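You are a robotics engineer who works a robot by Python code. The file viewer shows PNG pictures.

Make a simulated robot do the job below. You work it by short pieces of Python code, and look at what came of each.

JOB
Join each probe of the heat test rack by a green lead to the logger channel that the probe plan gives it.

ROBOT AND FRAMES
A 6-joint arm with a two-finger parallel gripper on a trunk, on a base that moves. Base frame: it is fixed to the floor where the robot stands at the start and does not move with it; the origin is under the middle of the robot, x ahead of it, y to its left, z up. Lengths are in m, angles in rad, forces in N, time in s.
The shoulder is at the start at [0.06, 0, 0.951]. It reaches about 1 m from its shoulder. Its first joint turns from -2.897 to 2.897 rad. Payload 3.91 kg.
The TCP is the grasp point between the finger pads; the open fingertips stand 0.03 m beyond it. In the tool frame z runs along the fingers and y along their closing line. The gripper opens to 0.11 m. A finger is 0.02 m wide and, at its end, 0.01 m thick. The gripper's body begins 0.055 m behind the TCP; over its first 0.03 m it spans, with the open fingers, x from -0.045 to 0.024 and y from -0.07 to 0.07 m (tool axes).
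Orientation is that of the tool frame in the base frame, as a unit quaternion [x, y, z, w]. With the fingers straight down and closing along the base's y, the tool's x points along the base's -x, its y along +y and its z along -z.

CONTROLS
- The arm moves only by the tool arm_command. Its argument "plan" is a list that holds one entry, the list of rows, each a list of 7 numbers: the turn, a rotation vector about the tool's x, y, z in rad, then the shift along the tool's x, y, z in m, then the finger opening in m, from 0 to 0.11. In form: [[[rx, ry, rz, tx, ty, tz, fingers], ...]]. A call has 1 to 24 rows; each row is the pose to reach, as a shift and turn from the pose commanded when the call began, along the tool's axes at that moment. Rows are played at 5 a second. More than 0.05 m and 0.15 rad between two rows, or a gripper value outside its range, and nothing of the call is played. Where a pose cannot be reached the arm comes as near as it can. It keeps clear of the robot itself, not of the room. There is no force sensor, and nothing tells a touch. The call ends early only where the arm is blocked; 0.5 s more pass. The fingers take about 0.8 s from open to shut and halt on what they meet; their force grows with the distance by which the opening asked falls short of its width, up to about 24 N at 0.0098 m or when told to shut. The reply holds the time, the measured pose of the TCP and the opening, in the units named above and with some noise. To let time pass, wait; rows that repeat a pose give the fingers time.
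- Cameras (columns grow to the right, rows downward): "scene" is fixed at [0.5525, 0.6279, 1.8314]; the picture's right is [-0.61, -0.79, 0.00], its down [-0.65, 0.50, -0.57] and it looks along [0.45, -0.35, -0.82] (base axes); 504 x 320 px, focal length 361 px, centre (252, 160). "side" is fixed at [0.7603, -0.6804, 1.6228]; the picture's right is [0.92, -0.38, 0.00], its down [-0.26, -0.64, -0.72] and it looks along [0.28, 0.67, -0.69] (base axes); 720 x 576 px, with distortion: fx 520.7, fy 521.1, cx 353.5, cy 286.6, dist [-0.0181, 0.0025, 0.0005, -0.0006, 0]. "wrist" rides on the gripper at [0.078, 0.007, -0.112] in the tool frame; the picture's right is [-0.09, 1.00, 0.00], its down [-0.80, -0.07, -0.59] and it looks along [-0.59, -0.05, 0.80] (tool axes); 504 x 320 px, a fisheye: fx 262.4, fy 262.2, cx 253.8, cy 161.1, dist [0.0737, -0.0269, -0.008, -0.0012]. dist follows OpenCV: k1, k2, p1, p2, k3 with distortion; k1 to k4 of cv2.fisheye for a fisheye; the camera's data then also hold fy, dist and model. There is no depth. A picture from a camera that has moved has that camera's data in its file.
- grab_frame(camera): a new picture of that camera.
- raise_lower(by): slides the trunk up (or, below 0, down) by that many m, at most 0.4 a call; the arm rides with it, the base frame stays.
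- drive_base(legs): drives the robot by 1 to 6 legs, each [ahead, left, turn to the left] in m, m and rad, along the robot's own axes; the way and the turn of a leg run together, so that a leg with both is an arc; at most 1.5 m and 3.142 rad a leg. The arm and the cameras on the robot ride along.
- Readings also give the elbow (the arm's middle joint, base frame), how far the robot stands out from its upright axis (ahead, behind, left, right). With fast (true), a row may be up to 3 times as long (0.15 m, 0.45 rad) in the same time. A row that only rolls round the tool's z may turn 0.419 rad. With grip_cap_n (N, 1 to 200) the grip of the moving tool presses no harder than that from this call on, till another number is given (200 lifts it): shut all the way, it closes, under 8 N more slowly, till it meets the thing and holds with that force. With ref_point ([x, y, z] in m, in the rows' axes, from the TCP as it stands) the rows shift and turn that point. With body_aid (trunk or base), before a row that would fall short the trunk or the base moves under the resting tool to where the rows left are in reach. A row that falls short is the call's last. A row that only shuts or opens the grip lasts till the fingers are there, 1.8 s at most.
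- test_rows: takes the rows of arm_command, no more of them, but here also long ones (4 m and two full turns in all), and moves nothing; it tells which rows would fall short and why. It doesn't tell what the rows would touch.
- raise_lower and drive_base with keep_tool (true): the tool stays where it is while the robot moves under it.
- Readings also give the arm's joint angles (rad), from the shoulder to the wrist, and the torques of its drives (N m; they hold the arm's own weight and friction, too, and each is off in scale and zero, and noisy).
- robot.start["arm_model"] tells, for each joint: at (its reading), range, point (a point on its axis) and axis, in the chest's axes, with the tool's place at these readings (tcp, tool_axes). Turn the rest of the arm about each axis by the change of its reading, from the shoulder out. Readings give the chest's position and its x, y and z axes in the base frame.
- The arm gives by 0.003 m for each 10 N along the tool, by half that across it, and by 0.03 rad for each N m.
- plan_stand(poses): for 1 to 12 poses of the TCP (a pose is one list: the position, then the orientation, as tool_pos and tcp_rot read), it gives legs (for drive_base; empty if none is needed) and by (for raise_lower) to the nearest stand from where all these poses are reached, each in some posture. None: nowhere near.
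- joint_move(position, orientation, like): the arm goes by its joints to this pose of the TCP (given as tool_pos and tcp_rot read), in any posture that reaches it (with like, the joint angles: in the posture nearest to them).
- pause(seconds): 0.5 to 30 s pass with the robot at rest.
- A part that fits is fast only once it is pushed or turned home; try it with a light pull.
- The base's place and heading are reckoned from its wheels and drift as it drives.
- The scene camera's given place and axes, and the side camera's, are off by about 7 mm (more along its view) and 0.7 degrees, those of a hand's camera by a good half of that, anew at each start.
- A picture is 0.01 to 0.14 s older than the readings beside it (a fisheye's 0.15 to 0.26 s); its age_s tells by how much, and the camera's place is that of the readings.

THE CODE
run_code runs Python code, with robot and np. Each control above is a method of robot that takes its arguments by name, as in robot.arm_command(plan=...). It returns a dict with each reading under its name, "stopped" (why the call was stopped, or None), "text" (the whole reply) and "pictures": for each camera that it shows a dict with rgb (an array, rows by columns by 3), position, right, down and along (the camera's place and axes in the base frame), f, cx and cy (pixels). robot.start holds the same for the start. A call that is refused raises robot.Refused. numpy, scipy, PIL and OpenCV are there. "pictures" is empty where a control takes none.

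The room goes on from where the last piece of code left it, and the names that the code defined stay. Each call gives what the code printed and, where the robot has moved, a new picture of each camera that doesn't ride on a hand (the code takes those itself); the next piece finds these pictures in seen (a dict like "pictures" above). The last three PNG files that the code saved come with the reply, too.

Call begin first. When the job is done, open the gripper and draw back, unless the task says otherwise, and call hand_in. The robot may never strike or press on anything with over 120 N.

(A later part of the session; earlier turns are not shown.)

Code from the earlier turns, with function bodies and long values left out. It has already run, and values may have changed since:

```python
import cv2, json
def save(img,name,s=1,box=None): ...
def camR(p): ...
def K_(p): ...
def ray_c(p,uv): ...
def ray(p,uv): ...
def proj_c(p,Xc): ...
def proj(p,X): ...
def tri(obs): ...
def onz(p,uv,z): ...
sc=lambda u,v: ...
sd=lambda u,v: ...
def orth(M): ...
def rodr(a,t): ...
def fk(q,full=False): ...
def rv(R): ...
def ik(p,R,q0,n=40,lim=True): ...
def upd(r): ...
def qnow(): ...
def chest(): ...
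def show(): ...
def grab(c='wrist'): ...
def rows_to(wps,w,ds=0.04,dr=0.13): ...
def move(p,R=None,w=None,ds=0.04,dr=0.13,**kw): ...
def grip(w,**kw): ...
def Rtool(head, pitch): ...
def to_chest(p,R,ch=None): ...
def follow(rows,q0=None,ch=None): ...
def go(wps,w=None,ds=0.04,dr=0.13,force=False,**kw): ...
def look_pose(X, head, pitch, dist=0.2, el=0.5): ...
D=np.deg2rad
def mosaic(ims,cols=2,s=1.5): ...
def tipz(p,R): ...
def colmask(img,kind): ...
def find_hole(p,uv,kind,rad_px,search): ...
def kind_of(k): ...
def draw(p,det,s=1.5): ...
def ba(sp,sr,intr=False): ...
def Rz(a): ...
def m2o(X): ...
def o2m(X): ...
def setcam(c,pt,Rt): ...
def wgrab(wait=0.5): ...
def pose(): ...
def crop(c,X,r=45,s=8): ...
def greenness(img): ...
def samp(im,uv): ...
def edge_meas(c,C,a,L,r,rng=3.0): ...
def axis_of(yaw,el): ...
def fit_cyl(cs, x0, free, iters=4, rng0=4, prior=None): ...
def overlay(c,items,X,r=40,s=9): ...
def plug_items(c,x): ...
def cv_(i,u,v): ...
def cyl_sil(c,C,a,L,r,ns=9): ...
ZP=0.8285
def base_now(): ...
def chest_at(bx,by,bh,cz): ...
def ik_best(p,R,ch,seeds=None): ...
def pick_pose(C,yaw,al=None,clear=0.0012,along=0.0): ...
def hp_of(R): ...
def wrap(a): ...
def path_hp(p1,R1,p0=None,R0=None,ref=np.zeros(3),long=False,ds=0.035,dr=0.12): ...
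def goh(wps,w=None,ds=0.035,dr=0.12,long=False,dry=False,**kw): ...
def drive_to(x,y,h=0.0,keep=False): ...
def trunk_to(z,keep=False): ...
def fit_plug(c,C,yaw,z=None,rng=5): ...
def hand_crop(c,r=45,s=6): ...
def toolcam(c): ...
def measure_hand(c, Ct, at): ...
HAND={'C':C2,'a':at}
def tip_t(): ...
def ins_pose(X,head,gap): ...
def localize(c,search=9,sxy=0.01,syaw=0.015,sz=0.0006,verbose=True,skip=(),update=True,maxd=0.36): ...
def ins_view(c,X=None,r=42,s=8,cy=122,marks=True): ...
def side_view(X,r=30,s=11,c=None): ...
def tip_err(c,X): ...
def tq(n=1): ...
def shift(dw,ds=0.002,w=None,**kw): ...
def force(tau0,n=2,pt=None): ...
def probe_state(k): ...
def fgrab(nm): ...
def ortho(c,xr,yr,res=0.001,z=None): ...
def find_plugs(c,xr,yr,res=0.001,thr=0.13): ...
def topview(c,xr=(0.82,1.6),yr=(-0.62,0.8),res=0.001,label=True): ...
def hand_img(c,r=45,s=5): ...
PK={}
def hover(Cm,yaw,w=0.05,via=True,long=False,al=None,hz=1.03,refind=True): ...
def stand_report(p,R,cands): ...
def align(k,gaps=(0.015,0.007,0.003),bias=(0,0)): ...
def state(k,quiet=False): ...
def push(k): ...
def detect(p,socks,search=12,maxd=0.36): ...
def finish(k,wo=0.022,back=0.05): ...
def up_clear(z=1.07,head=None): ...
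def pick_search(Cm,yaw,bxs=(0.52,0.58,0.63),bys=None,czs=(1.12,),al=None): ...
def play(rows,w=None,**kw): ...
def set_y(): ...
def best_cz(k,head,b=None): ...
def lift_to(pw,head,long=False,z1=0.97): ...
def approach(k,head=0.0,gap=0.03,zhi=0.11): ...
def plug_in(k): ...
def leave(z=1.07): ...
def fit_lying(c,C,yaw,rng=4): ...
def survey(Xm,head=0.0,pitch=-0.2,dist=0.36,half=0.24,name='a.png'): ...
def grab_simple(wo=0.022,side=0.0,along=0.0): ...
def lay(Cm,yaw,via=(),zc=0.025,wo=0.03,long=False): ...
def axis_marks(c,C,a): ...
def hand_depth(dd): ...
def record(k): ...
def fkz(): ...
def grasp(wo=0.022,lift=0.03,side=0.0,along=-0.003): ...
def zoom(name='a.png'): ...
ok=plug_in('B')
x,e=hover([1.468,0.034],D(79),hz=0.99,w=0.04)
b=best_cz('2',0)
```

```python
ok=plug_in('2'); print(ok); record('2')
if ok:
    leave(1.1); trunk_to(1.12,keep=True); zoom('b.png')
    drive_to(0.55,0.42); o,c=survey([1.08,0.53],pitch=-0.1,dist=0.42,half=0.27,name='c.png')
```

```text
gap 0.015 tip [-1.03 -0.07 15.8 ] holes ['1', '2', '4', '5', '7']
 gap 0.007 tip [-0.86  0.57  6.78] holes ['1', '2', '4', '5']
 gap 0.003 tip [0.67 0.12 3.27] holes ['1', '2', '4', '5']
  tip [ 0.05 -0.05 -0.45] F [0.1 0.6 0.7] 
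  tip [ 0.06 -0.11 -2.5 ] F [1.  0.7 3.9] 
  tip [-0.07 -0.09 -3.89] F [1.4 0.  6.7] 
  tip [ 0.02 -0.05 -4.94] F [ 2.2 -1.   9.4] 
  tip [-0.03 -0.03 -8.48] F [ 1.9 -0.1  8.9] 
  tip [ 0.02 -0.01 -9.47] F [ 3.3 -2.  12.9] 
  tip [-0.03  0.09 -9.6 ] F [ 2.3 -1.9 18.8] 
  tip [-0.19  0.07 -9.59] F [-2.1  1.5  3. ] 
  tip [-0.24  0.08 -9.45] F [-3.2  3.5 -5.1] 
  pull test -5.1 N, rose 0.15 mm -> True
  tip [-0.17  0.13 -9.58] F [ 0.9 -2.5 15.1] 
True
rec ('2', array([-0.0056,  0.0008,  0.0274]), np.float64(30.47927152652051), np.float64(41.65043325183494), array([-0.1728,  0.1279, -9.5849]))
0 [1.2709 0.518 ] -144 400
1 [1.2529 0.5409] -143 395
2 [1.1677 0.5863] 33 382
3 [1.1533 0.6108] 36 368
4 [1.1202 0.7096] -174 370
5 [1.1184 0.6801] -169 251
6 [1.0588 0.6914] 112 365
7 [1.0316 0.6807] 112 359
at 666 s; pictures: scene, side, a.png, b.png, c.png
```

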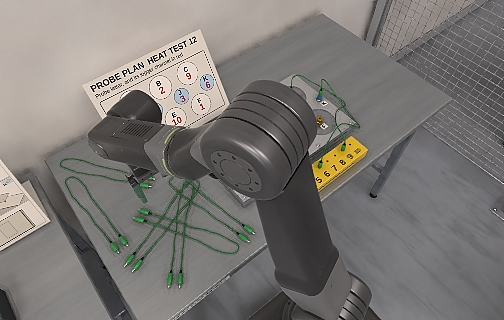

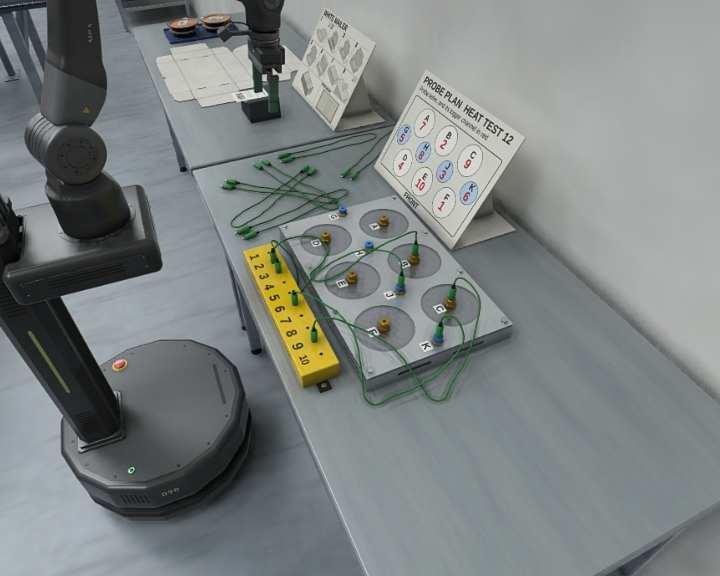

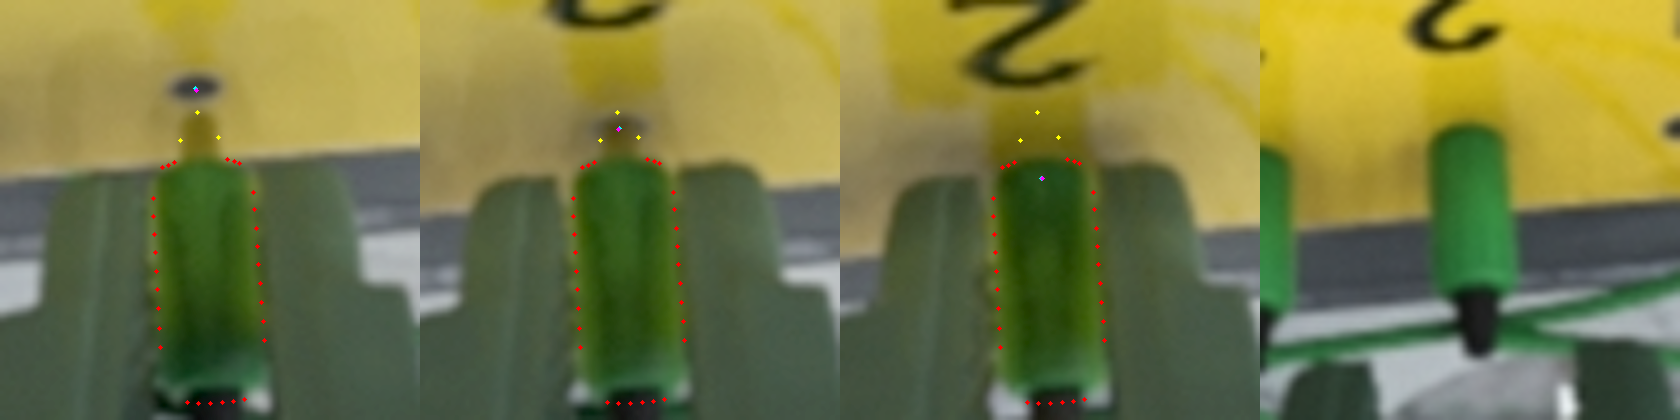

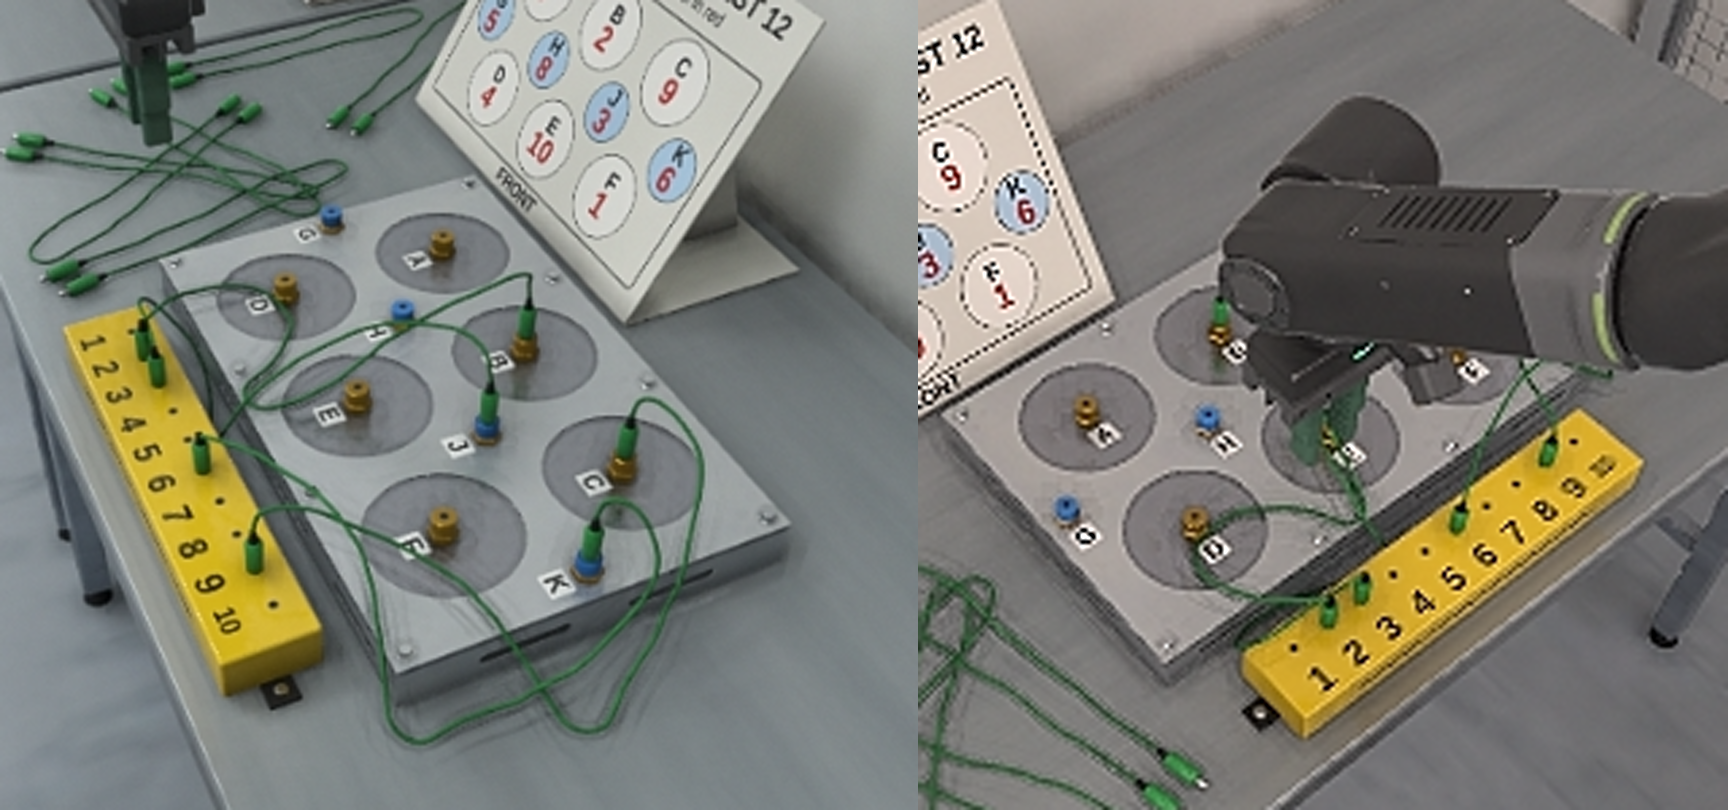

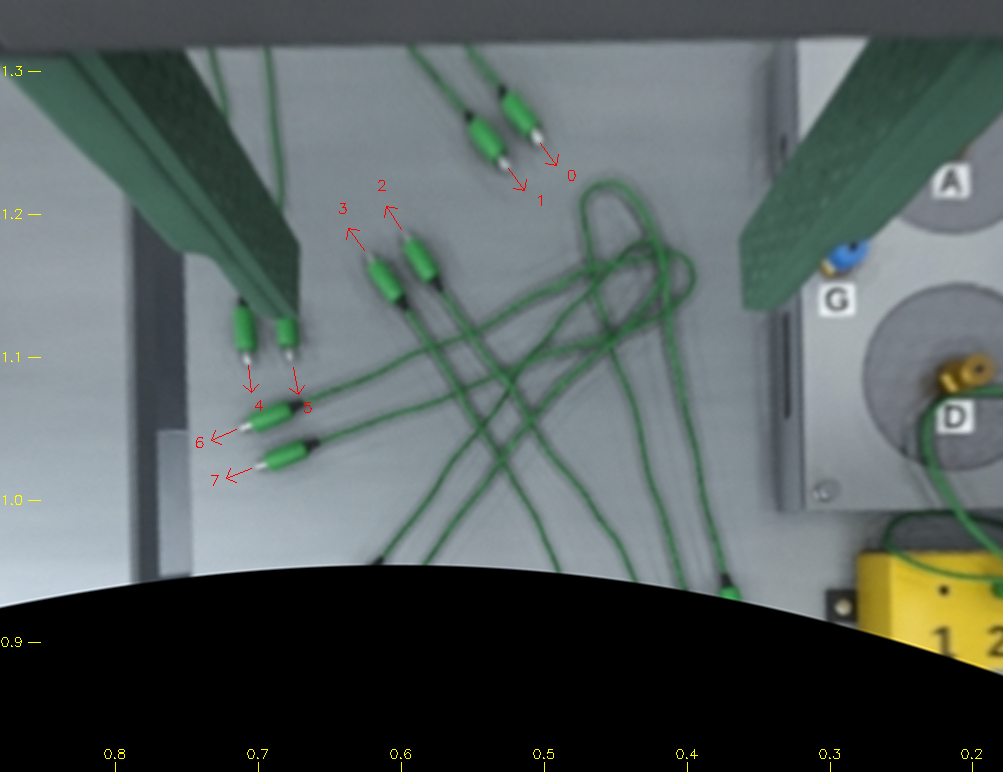

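```python
ims=[]
for X_,h_ in (((1.14,0.44),0),((1.08,0.535),0)):
    p,R=look_pose(m2o([X_[0],X_[1],ZP]),D(h_),D(-5),0.205,0.36); print(tipz(p,R)); goh([(p,R)],w=0.11); c=wgrab()
    ims.append(cv2.resize(c['rgb'][0:190,150:360],None,fx=4,fy=4,interpolation=cv2.INTER_CUBIC)[::-1,::-1])
save(np.hstack(ims),'a.png')
```

```text
0.8767934736221455
0.8767934736221455
at 670 s; pictures: scene, side, a.png
```

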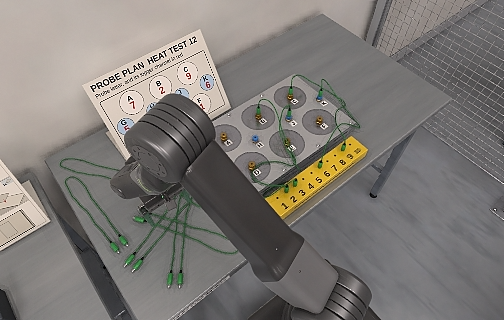

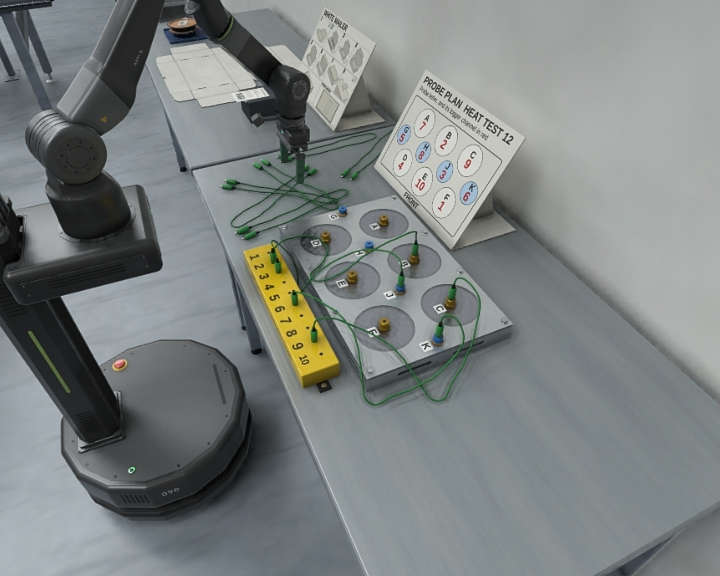

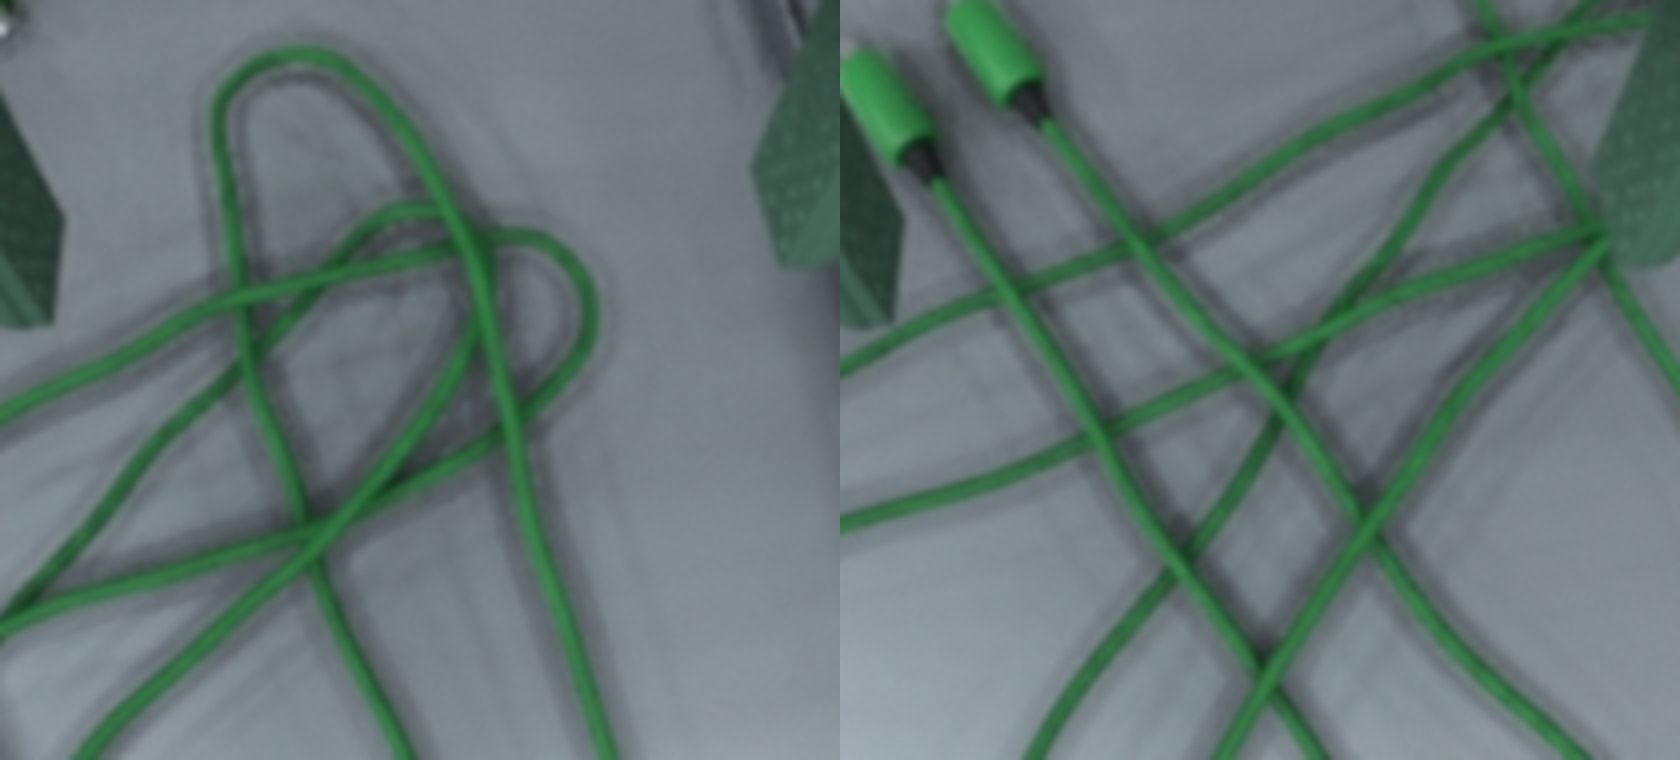

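```python
p,R=pose(); goh([(p+[0,0,0.1],R)]); drive_to(0.50,0.42)
x,e=hover([0.925,0.367],D(-168),al=D(75),hz=1.0,w=0.04); show(); save(PK['c']['rgb'],'c.png',1.5)
if e<0.4 and grab_simple(0.022):
    p,R=pose()
    lay([0.945,0.525],D(-178),via=[(p+[0.0,0.02,0.02],R)],zc=0.04)
    o,c=survey([1.02,0.5],pitch=-0.15,dist=0.42,half=0.24,name='a.png')
```

```text
found [0.0515 1.2309 0.    ] 2.57349823107672
hover fit [ 0.9301  0.3635  0.8285 -2.9189  0.      0.0279  0.0064] 0.1 30
t 676.4 pos [0.9439, 0.3644, 0.9099] rot [-0.091, 0.987, -0.012, -0.13] w 0.0395 q [-0.08   0.852  1.742 -0.054  0.805 -0.099] base [0.4946, 0.4229, -0.04] chest [0.4959, 0.4217, 1.1184]
 dz 0.035 poserr [-0.8 -0.7  1.6]
 dz 0.014 poserr [-0.5  0.9 -2. ]
 dz 0.0 poserr [0.9 0.3 0.9]
 F [ 0.0598 -0.0329  0.3004]
 width 0.0124
0 [1.1653 0.5861] 32 387
1 [1.1501 0.6116] 36 377
2 [1.0569 0.6906] 110 367
3 [1.03 0.68] 111 368
4 [0.9437 0.5262] -178 323
5 [0.9394 0.6288] 139 328
6 [0.9224 0.6066] 144 321
7 [0.9131 0.3973] -165 344
at 693 s; pictures: scene, side, c.png, b.png, a.png
```

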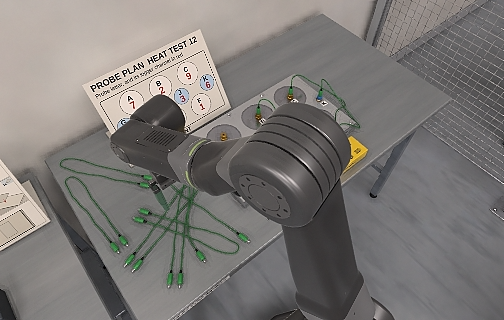

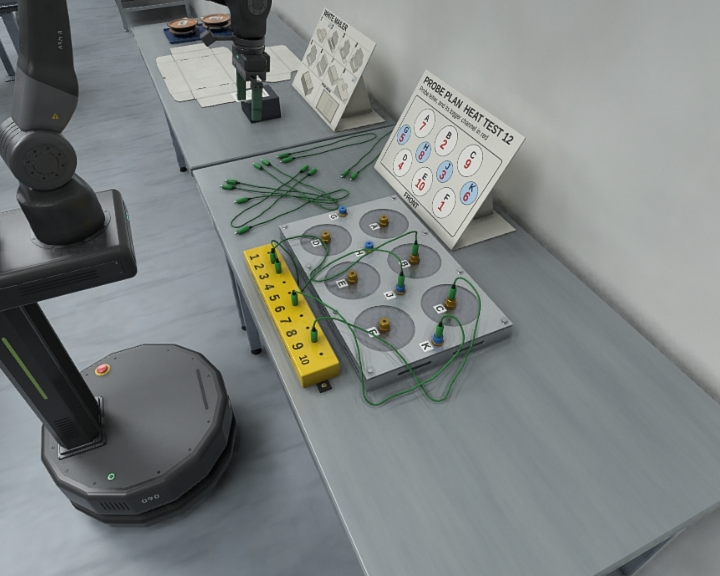

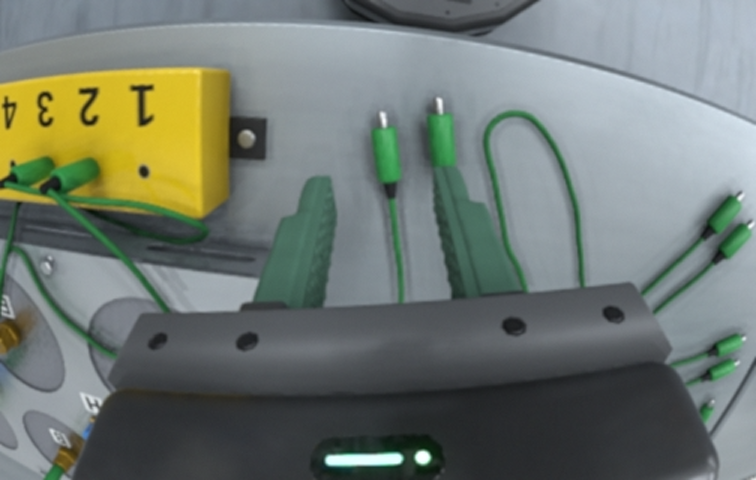

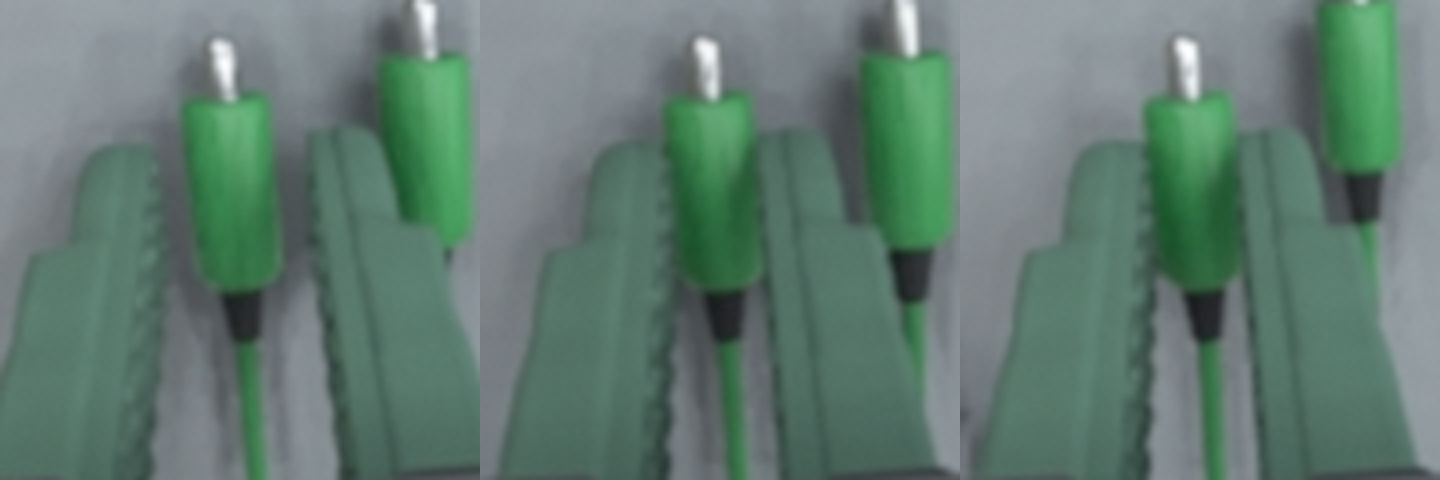

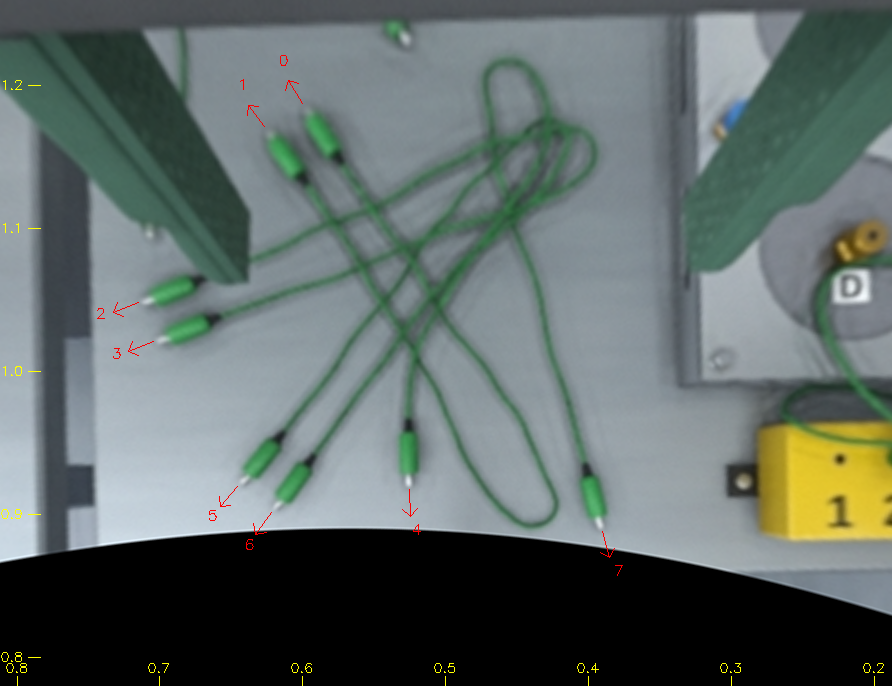

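```python
_grasp=grasp
def grasp(*a,**k):
    ok=_grasp(*a,**k)
    if ok: HAND['C'][1]=np.clip(HAND['C'][1],0.0007,0.001)
    return ok
x,e=hover([0.9437,0.5262],D(-178),hz=0.99,w=0.04)
if e<0.4 and grasp():
    lift_to([1.06,0.44,1.02],0,z1=0.93)
    goh([(np.array([1.16,0.33,1.03]),Rtool(0,0))])
    drive_to(0.54,0.2,keep=True)
    b=best_cz('A',0); print(b); trunk_to(b[1],keep=True)
    print(approach('A',zhi=0.09)); zoom('a.png')
```

```text
found [ 0.1693 -0.7418  0.    ] -1.036901677430028
hover fit [0.9538 0.5206 0.8285 3.1383 0.     0.026  0.0064] 0.17 30
 dz 0.025 fit d [ 0.6 -0.3] 0.4 L 25.7 0.22 poserr [-0.2 -1.2  0. ]
 dz 0.008 fit d [-0.7  1. ] -1.3 L 25.3 0.22 poserr [-0.5  1.2  0.2]
 dz 0.0 fit d [-0.3 -0.1] 0.6 L 25.2 0.24 poserr [-0.3 -0.1  1. ]
 width 0.0125 0.0125 z cam/fk 0.6 0.3 closed [-5.8232  0.8    27.5987] lifted [-5.8458  0.8    27.5685] y -0.05 lean 36.8 len 30.33 41.17
(np.float64(0.846), np.float64(0.8200000000000001), array([-0.1872,  0.4807,  1.4071, -0.1891,  0.63  ,  0.3032]))
loc {'A': 0.13, 'G': 0.04, 'H': 0.09} d(mm,mrad) [ 2.92 -1.81 -0.4   0.03  0.01 -4.37]
loc {'A': 0.0} d(mm,mrad) [ 0.07 -0.03  0.    0.    0.    0.  ]
approach A [ 1.8 -1.1 29.3] q [-0.19  0.45  1.33 -0.17  0.74  0.28]
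True
at 724 s; pictures: scene, side, b.png, c.png, a.png
```

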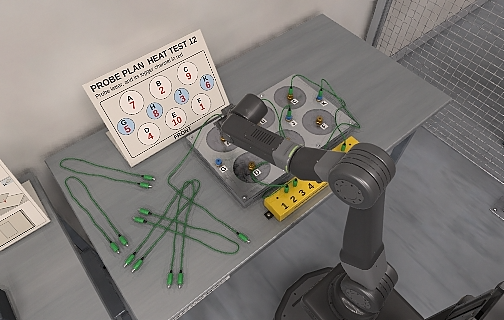

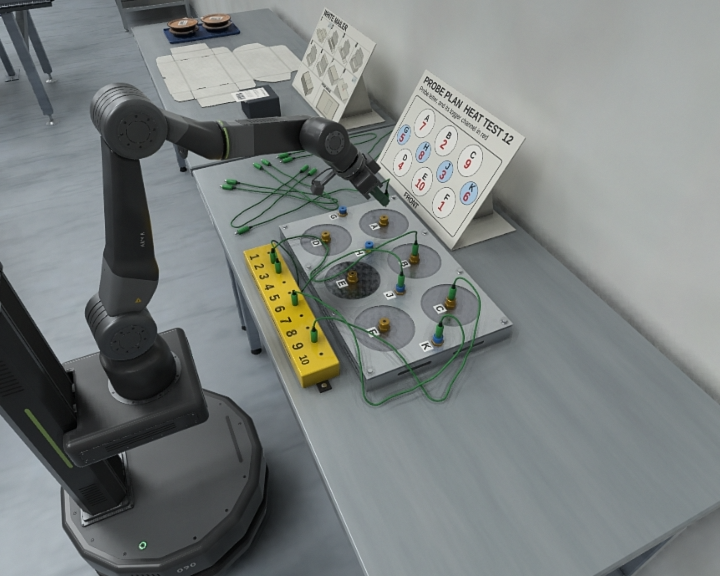

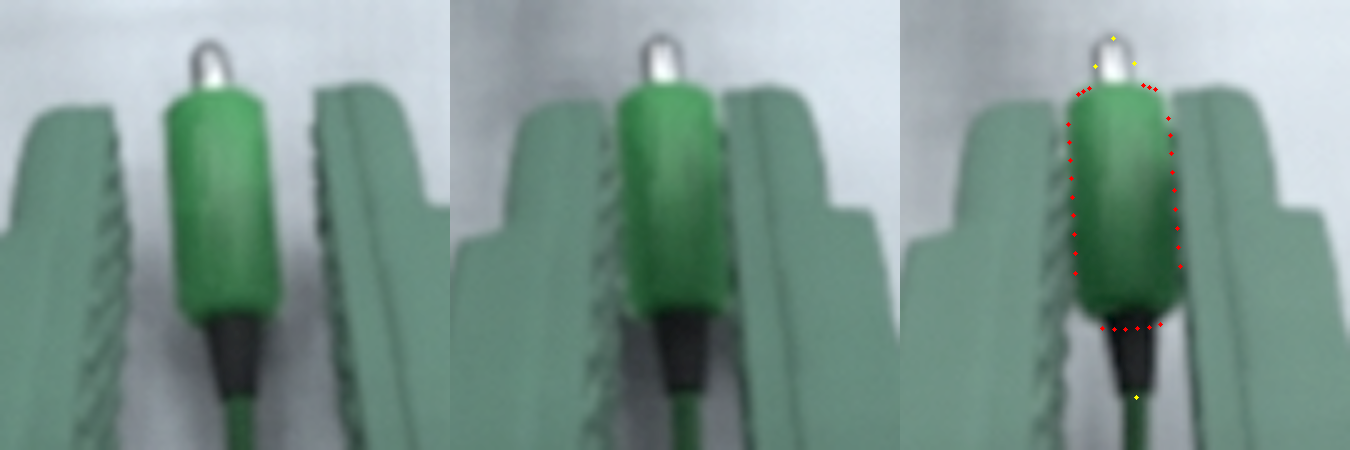

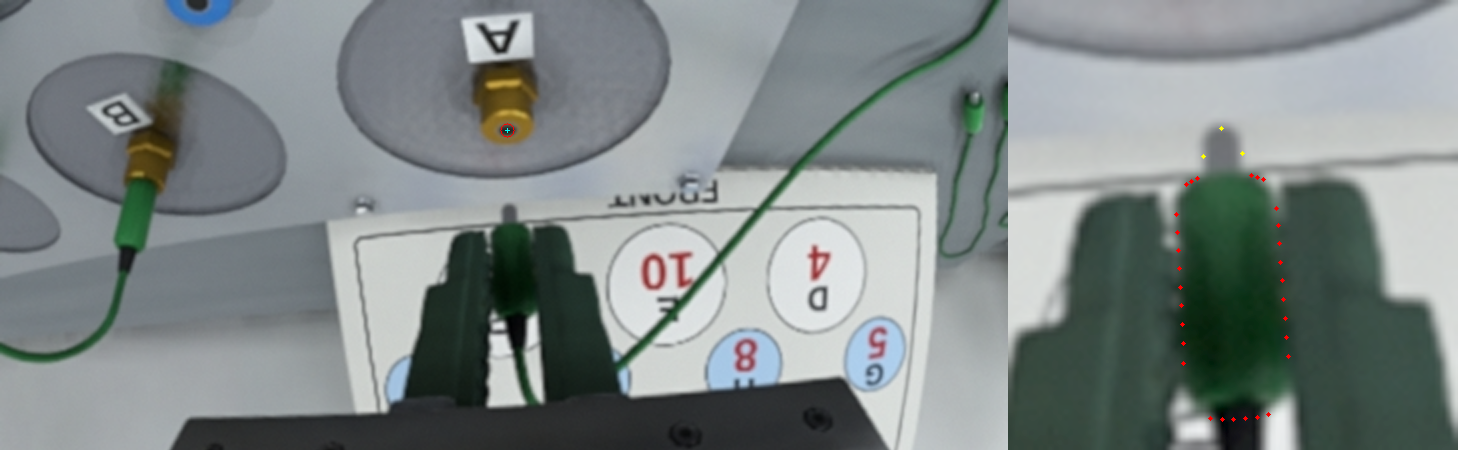

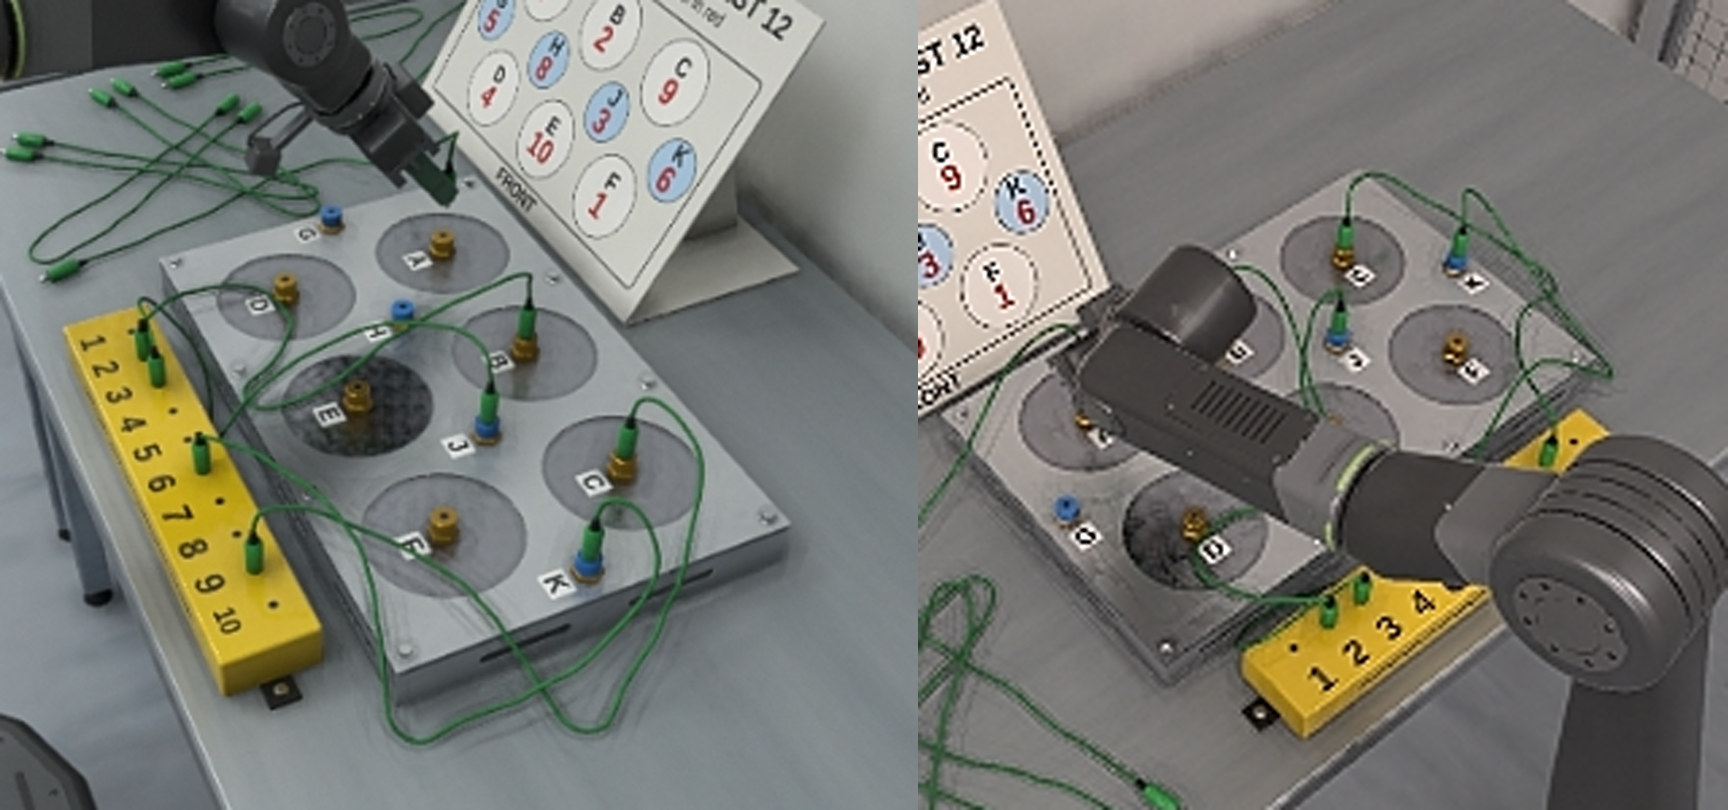

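```python
ok=plug_in('A'); print(ok); record('A')
if ok:
    leave(1.1); trunk_to(1.12,keep=True)
    goh([(np.array([1.1,0.3,1.1]),Rtool(0,0))]); drive_to(0.52,0.55,0.0); show()
    o,c=survey([1.03,0.52],pitch=-0.15,dist=0.43,half=0.25,name='c.png')
```

```text
gap 0.015 tip [-0.72  0.86 14.8 ] holes ['A', 'H']
 gap 0.007 tip [ 0.68 -0.71  6.89] holes ['A', 'H']
 gap 0.003 tip [-0.31  0.19  3.03] holes ['A', 'G', 'H']
  tip [-0.26  0.05 -0.44] F [-0.9  1.6  0.2] 
  tip [-0.34 -0.07 -2.08] F [0.6 3.8 3.3] 
  tip [-0.33 -0.08 -3.64] F [0.5 3.4 5.1] 
  tip [-0.3  -0.23 -5.  ] F [0.1 2.8 8.3] 
  tip [-0.3  -0.13 -8.57] F [-0.4  0.7  7.7] 
  tip [-0.21 -0.15 -9.62] F [ 1.7 -1.7 10.6] 
  tip [-0.17 -0.11 -9.6 ] F [ 1.4 -2.4 13.6] 
  tip [-0.29 -0.15 -9.69] F [-0.6  1.1  4.8] 
  tip [-0.32 -0.12 -9.62] F [-1.2  2.6 -0.4] 
  tip [-0.33 -0.15 -9.65] F [-1.5  3.1 -3. ] 
  pull test -3.0 N, rose -0.05 mm -> True
  tip [-0.21 -0.14 -9.65] F [-0.9  0.4  8.7] 
True
rec ('A', array([-0.0058,  0.0008,  0.0276]), np.float64(30.327220932631832), np.float64(41.182989149838924), array([-0.2078, -0.1381, -9.6454]))
t 762.7 pos [1.0861, 0.6497, 1.1017] rot [0.008, 1.0, 0.002, 0.0] w 0.0226 q [-0.333  0.593  1.407  0.005  1.14   0.332] base [0.5214, 0.5558, -0.015] chest [0.5266, 0.5516, 1.1194]
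0 [1.2501 0.5381] -143 344
1 [1.1662 0.5844] 32 390
2 [1.1508 0.61  ] 36 382
3 [1.0578 0.6897] 112 373
4 [1.0306 0.6791] 110 365
5 [0.9397 0.6277] 140 332
6 [0.9222 0.6057] 143 326
7 [0.9121 0.3955] -165 348
at 765 s; pictures: scene, side, a.png, c.png
```

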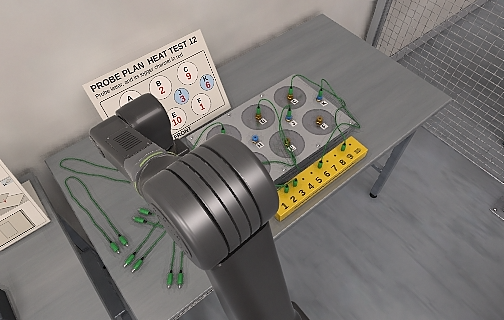

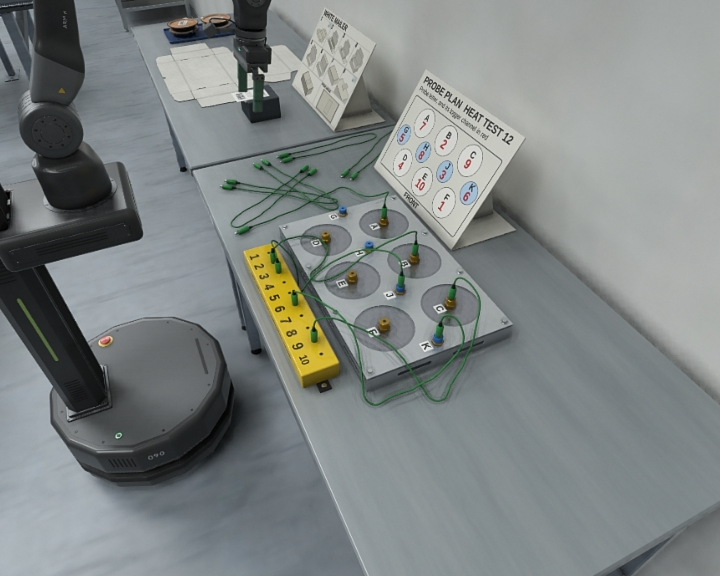

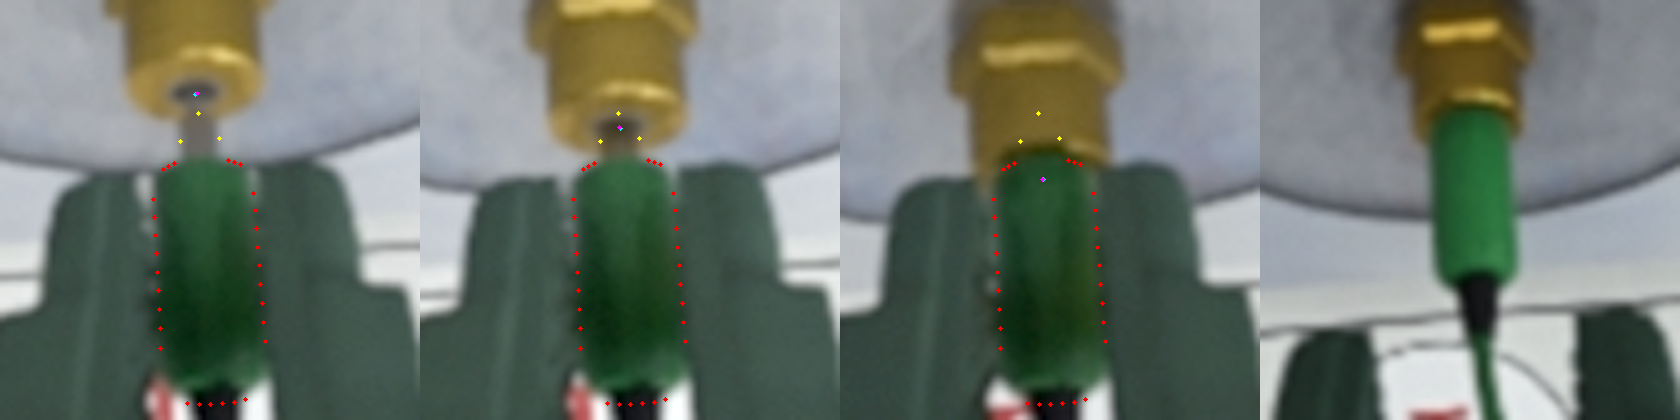

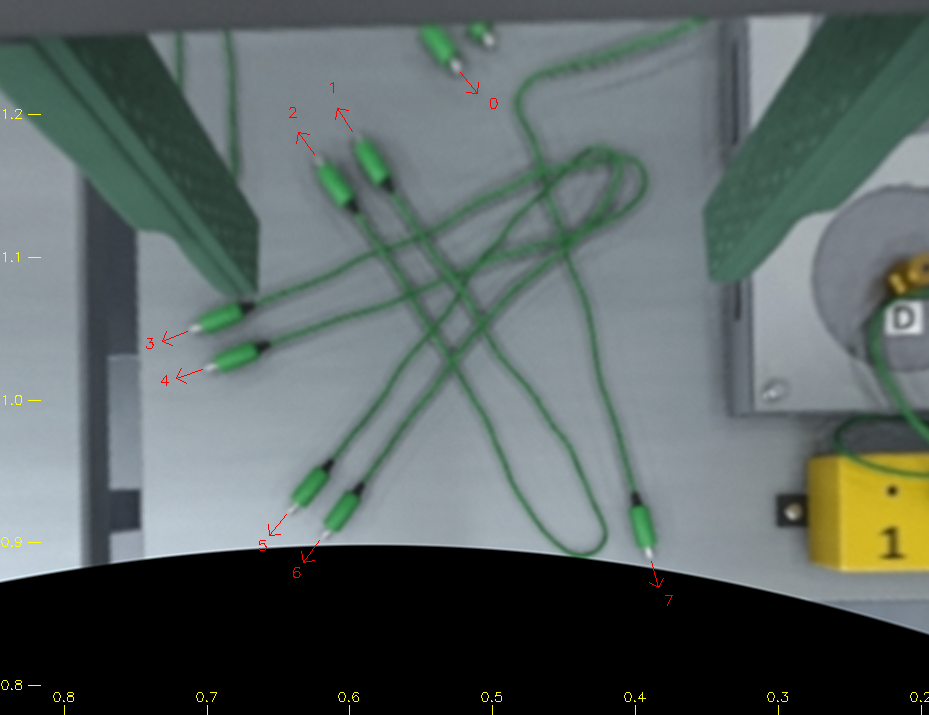

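```python
x,e=hover([0.9222,0.6057],D(143),hz=0.99,w=0.04); show()
if e<0.4 and grasp():
    lift_to([1.02,0.47,1.02],0,z1=0.93)
    goh([(np.array([1.1,0.33,1.04]),Rtool(0,0))])
    drive_to(0.52,0.3,keep=True)
    b=best_cz('G',0); print(b); trunk_to(b[1],keep=True)
    print(approach('G',zhi=0.09)); zoom('a.png')
```

```text
found [ 1.6141 -1.0077  0.    ] 0.7257060773420809
hover fit [0.9392 0.5997 0.8285 2.4806 0.     0.0261 0.0064] 0.25 30
t 768.6 pos [0.953, 0.588, 0.9037] rot [0.295, 0.845, 0.146, -0.422] w 0.0397 q [0.002 1.072 1.452 0.511 1.445 0.365] base [0.5214, 0.5559, -0.015] chest [0.5268, 0.5527, 1.1192]
 dz 0.025 fit d [-0.7  0.4] 0.4 L 25.7 0.2 poserr [-2.   1.5  0.5]
 dz 0.008 fit d [-0.4 -0.3] 0.2 L 25.2 0.26 poserr [ 0.3 -0.9 -1.1]
 dz 0.0 fit d [ 0.6 -0.9] -0.6 L 25.0 0.38 poserr [ 1.8 -0.7  0.6]
 width 0.0126 0.0126 z cam/fk 0.7 0.8 closed [-6.1249  0.8    27.3075] lifted [-6.1746  0.8    27.2424] y -0.0 lean 37.4 len 29.92 40.73
(np.float64(0.84), np.float64(0.8), array([-0.1878,  0.3231,  1.5651, -0.1757,  0.6172,  0.2777]))
loc {'D': 0.1, 'H': 0.13} d(mm,mrad) [-0.16 -4.03 -0.42  0.08  0.08 -9.24]
loc {'G': 0.04, 'H': 0.05} d(mm,mrad) [ 0.89  0.76 -0.12  0.21 -0.   -1.95]
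approach G [ 0.5 -0.5 29.6] q [-0.18  0.29  1.48 -0.15  0.72  0.24]
True
at 796 s; pictures: scene, side, b.png, c.png, a.png
```

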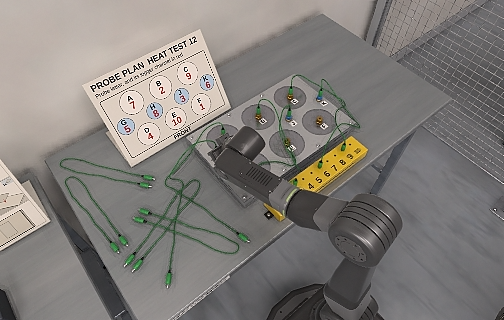

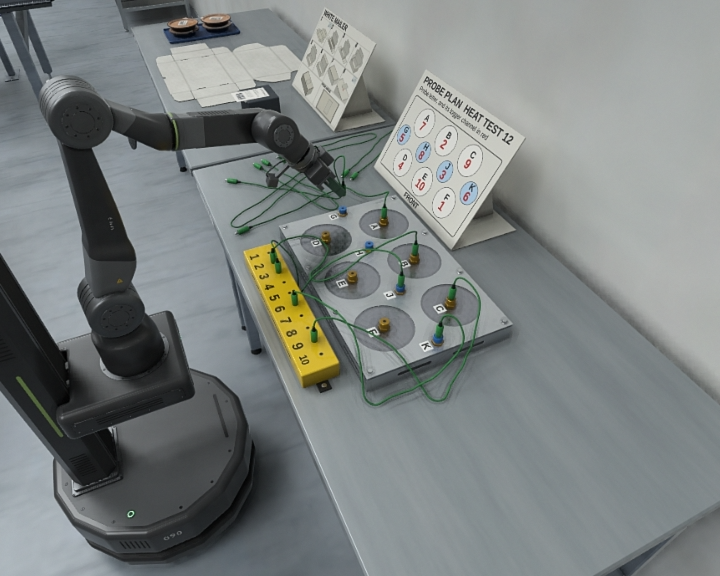

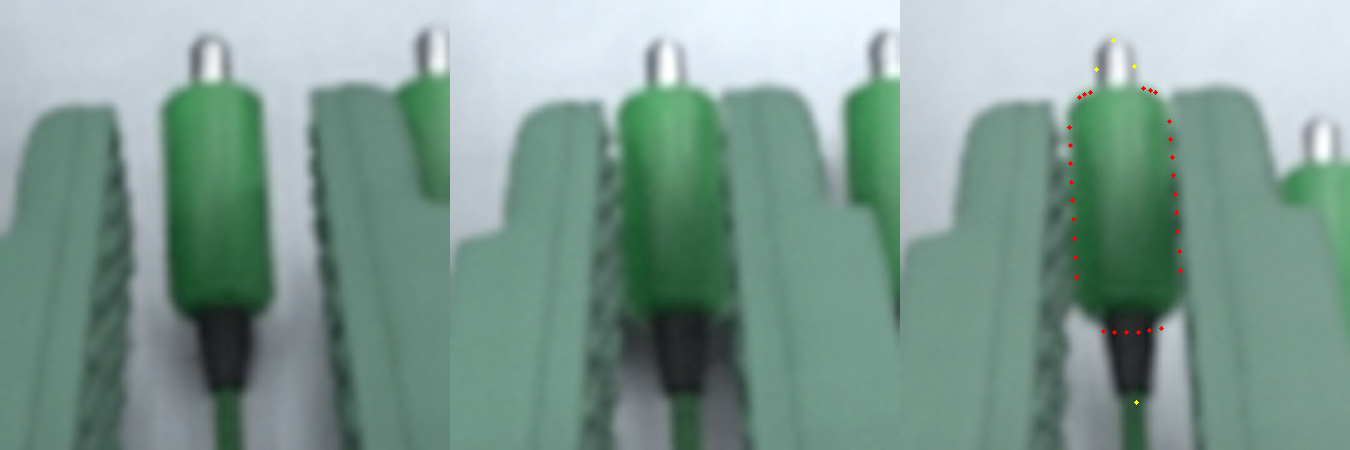

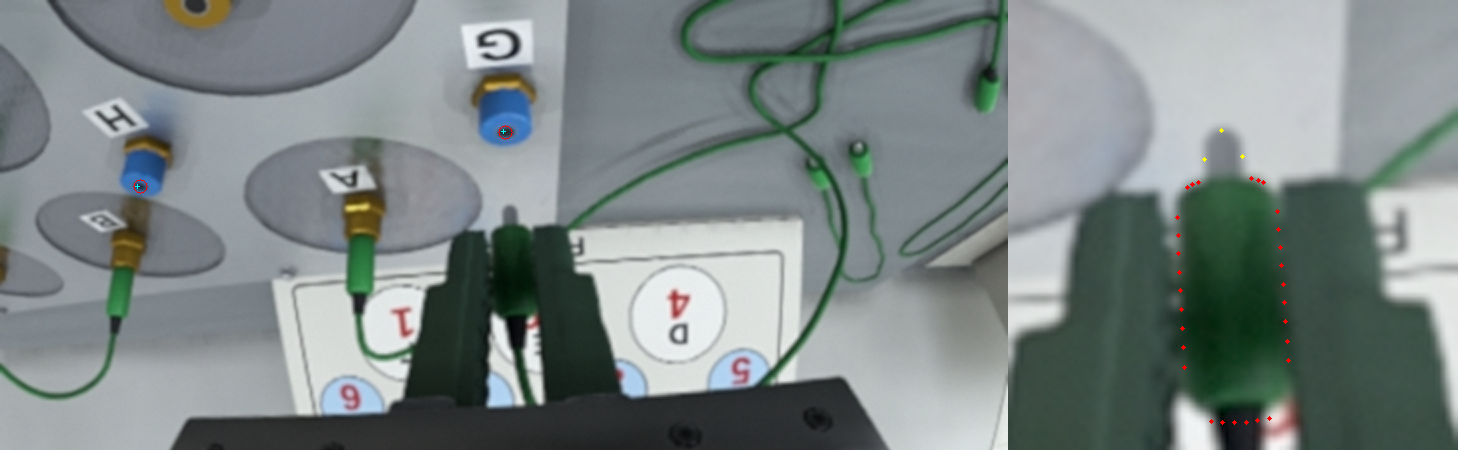

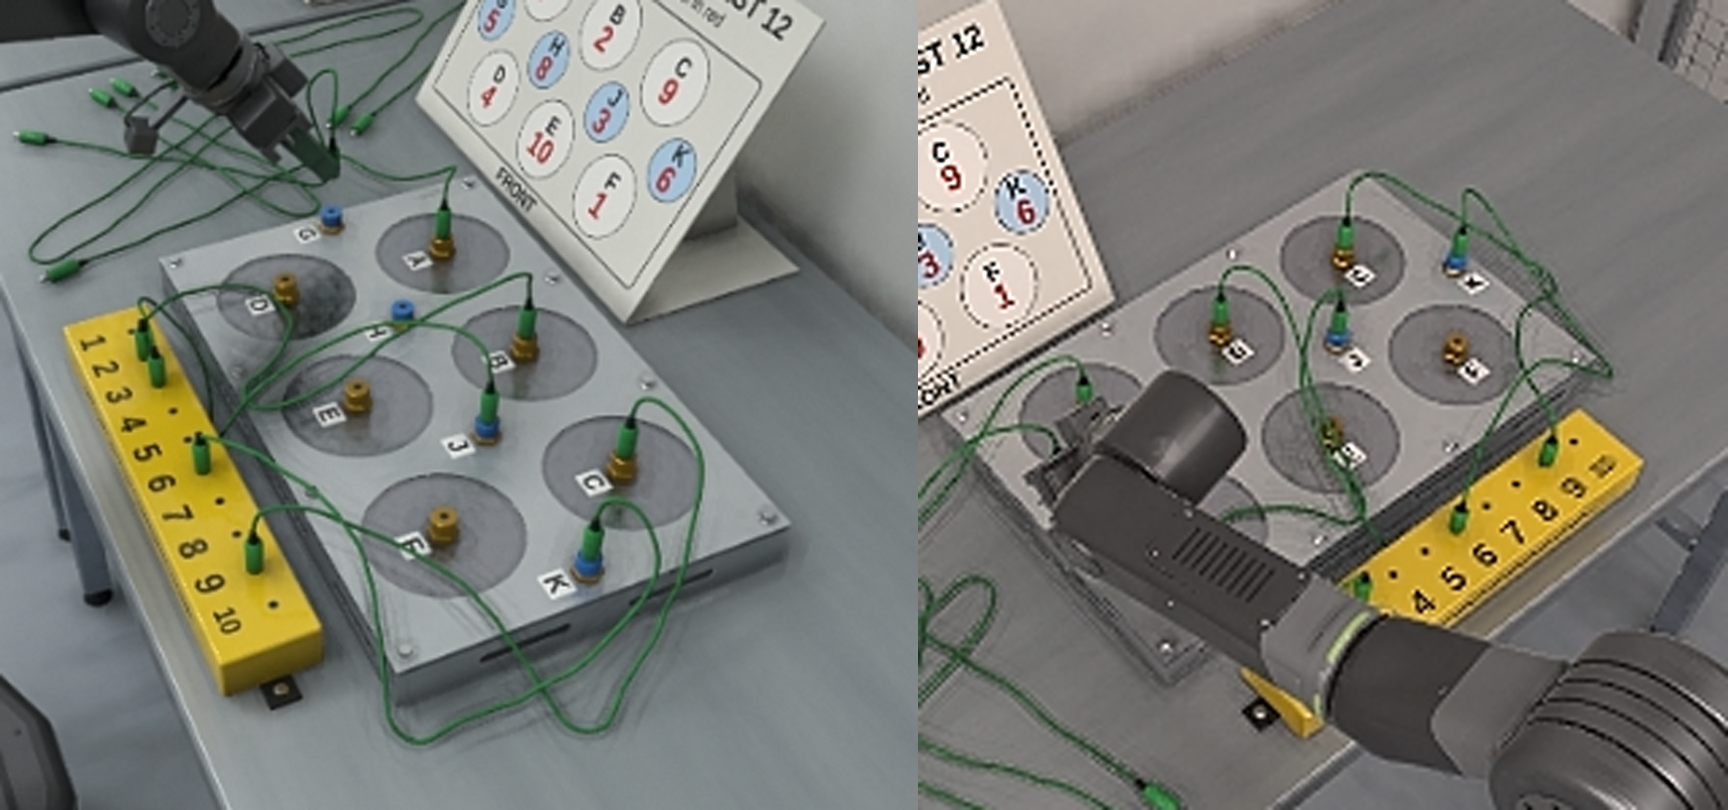

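```python
hand_depth(0.0006)
ok=plug_in('G'); print(ok); record('G')
if ok:
    leave(1.1); trunk_to(1.12,keep=True)
    o,c=survey([1.06,0.52],pitch=-0.15,dist=0.43,half=0.25,name='c.png')
    for nm,C_,y_ in (('8R',(1.166,0.584),32),('8L',(1.151,0.61),36)):
        print(nm); pick_search(C_,D(y_),bxs=(0.45,0.55),bys=(0.3,0.5,0.7),czs=(1.12,0.9,0.8))
```

```text
gap 0.015 tip [-0.32  0.2  15.14] holes ['D', 'G', 'H']
 gap 0.007 tip [-0.87 -0.31  6.78] holes ['D', 'G', 'H']
 gap 0.003 tip [1.52 0.51 2.62] holes ['D', 'G']
not aligned
False
rec ('G', array([-0.0065,  0.0009,  0.0278]), np.float64(30.019449272546815), np.float64(40.89374496301076), array([ 0.1833, -0.1089, -9.4036]))
at 800 s; pictures: scene, side, a.png
```

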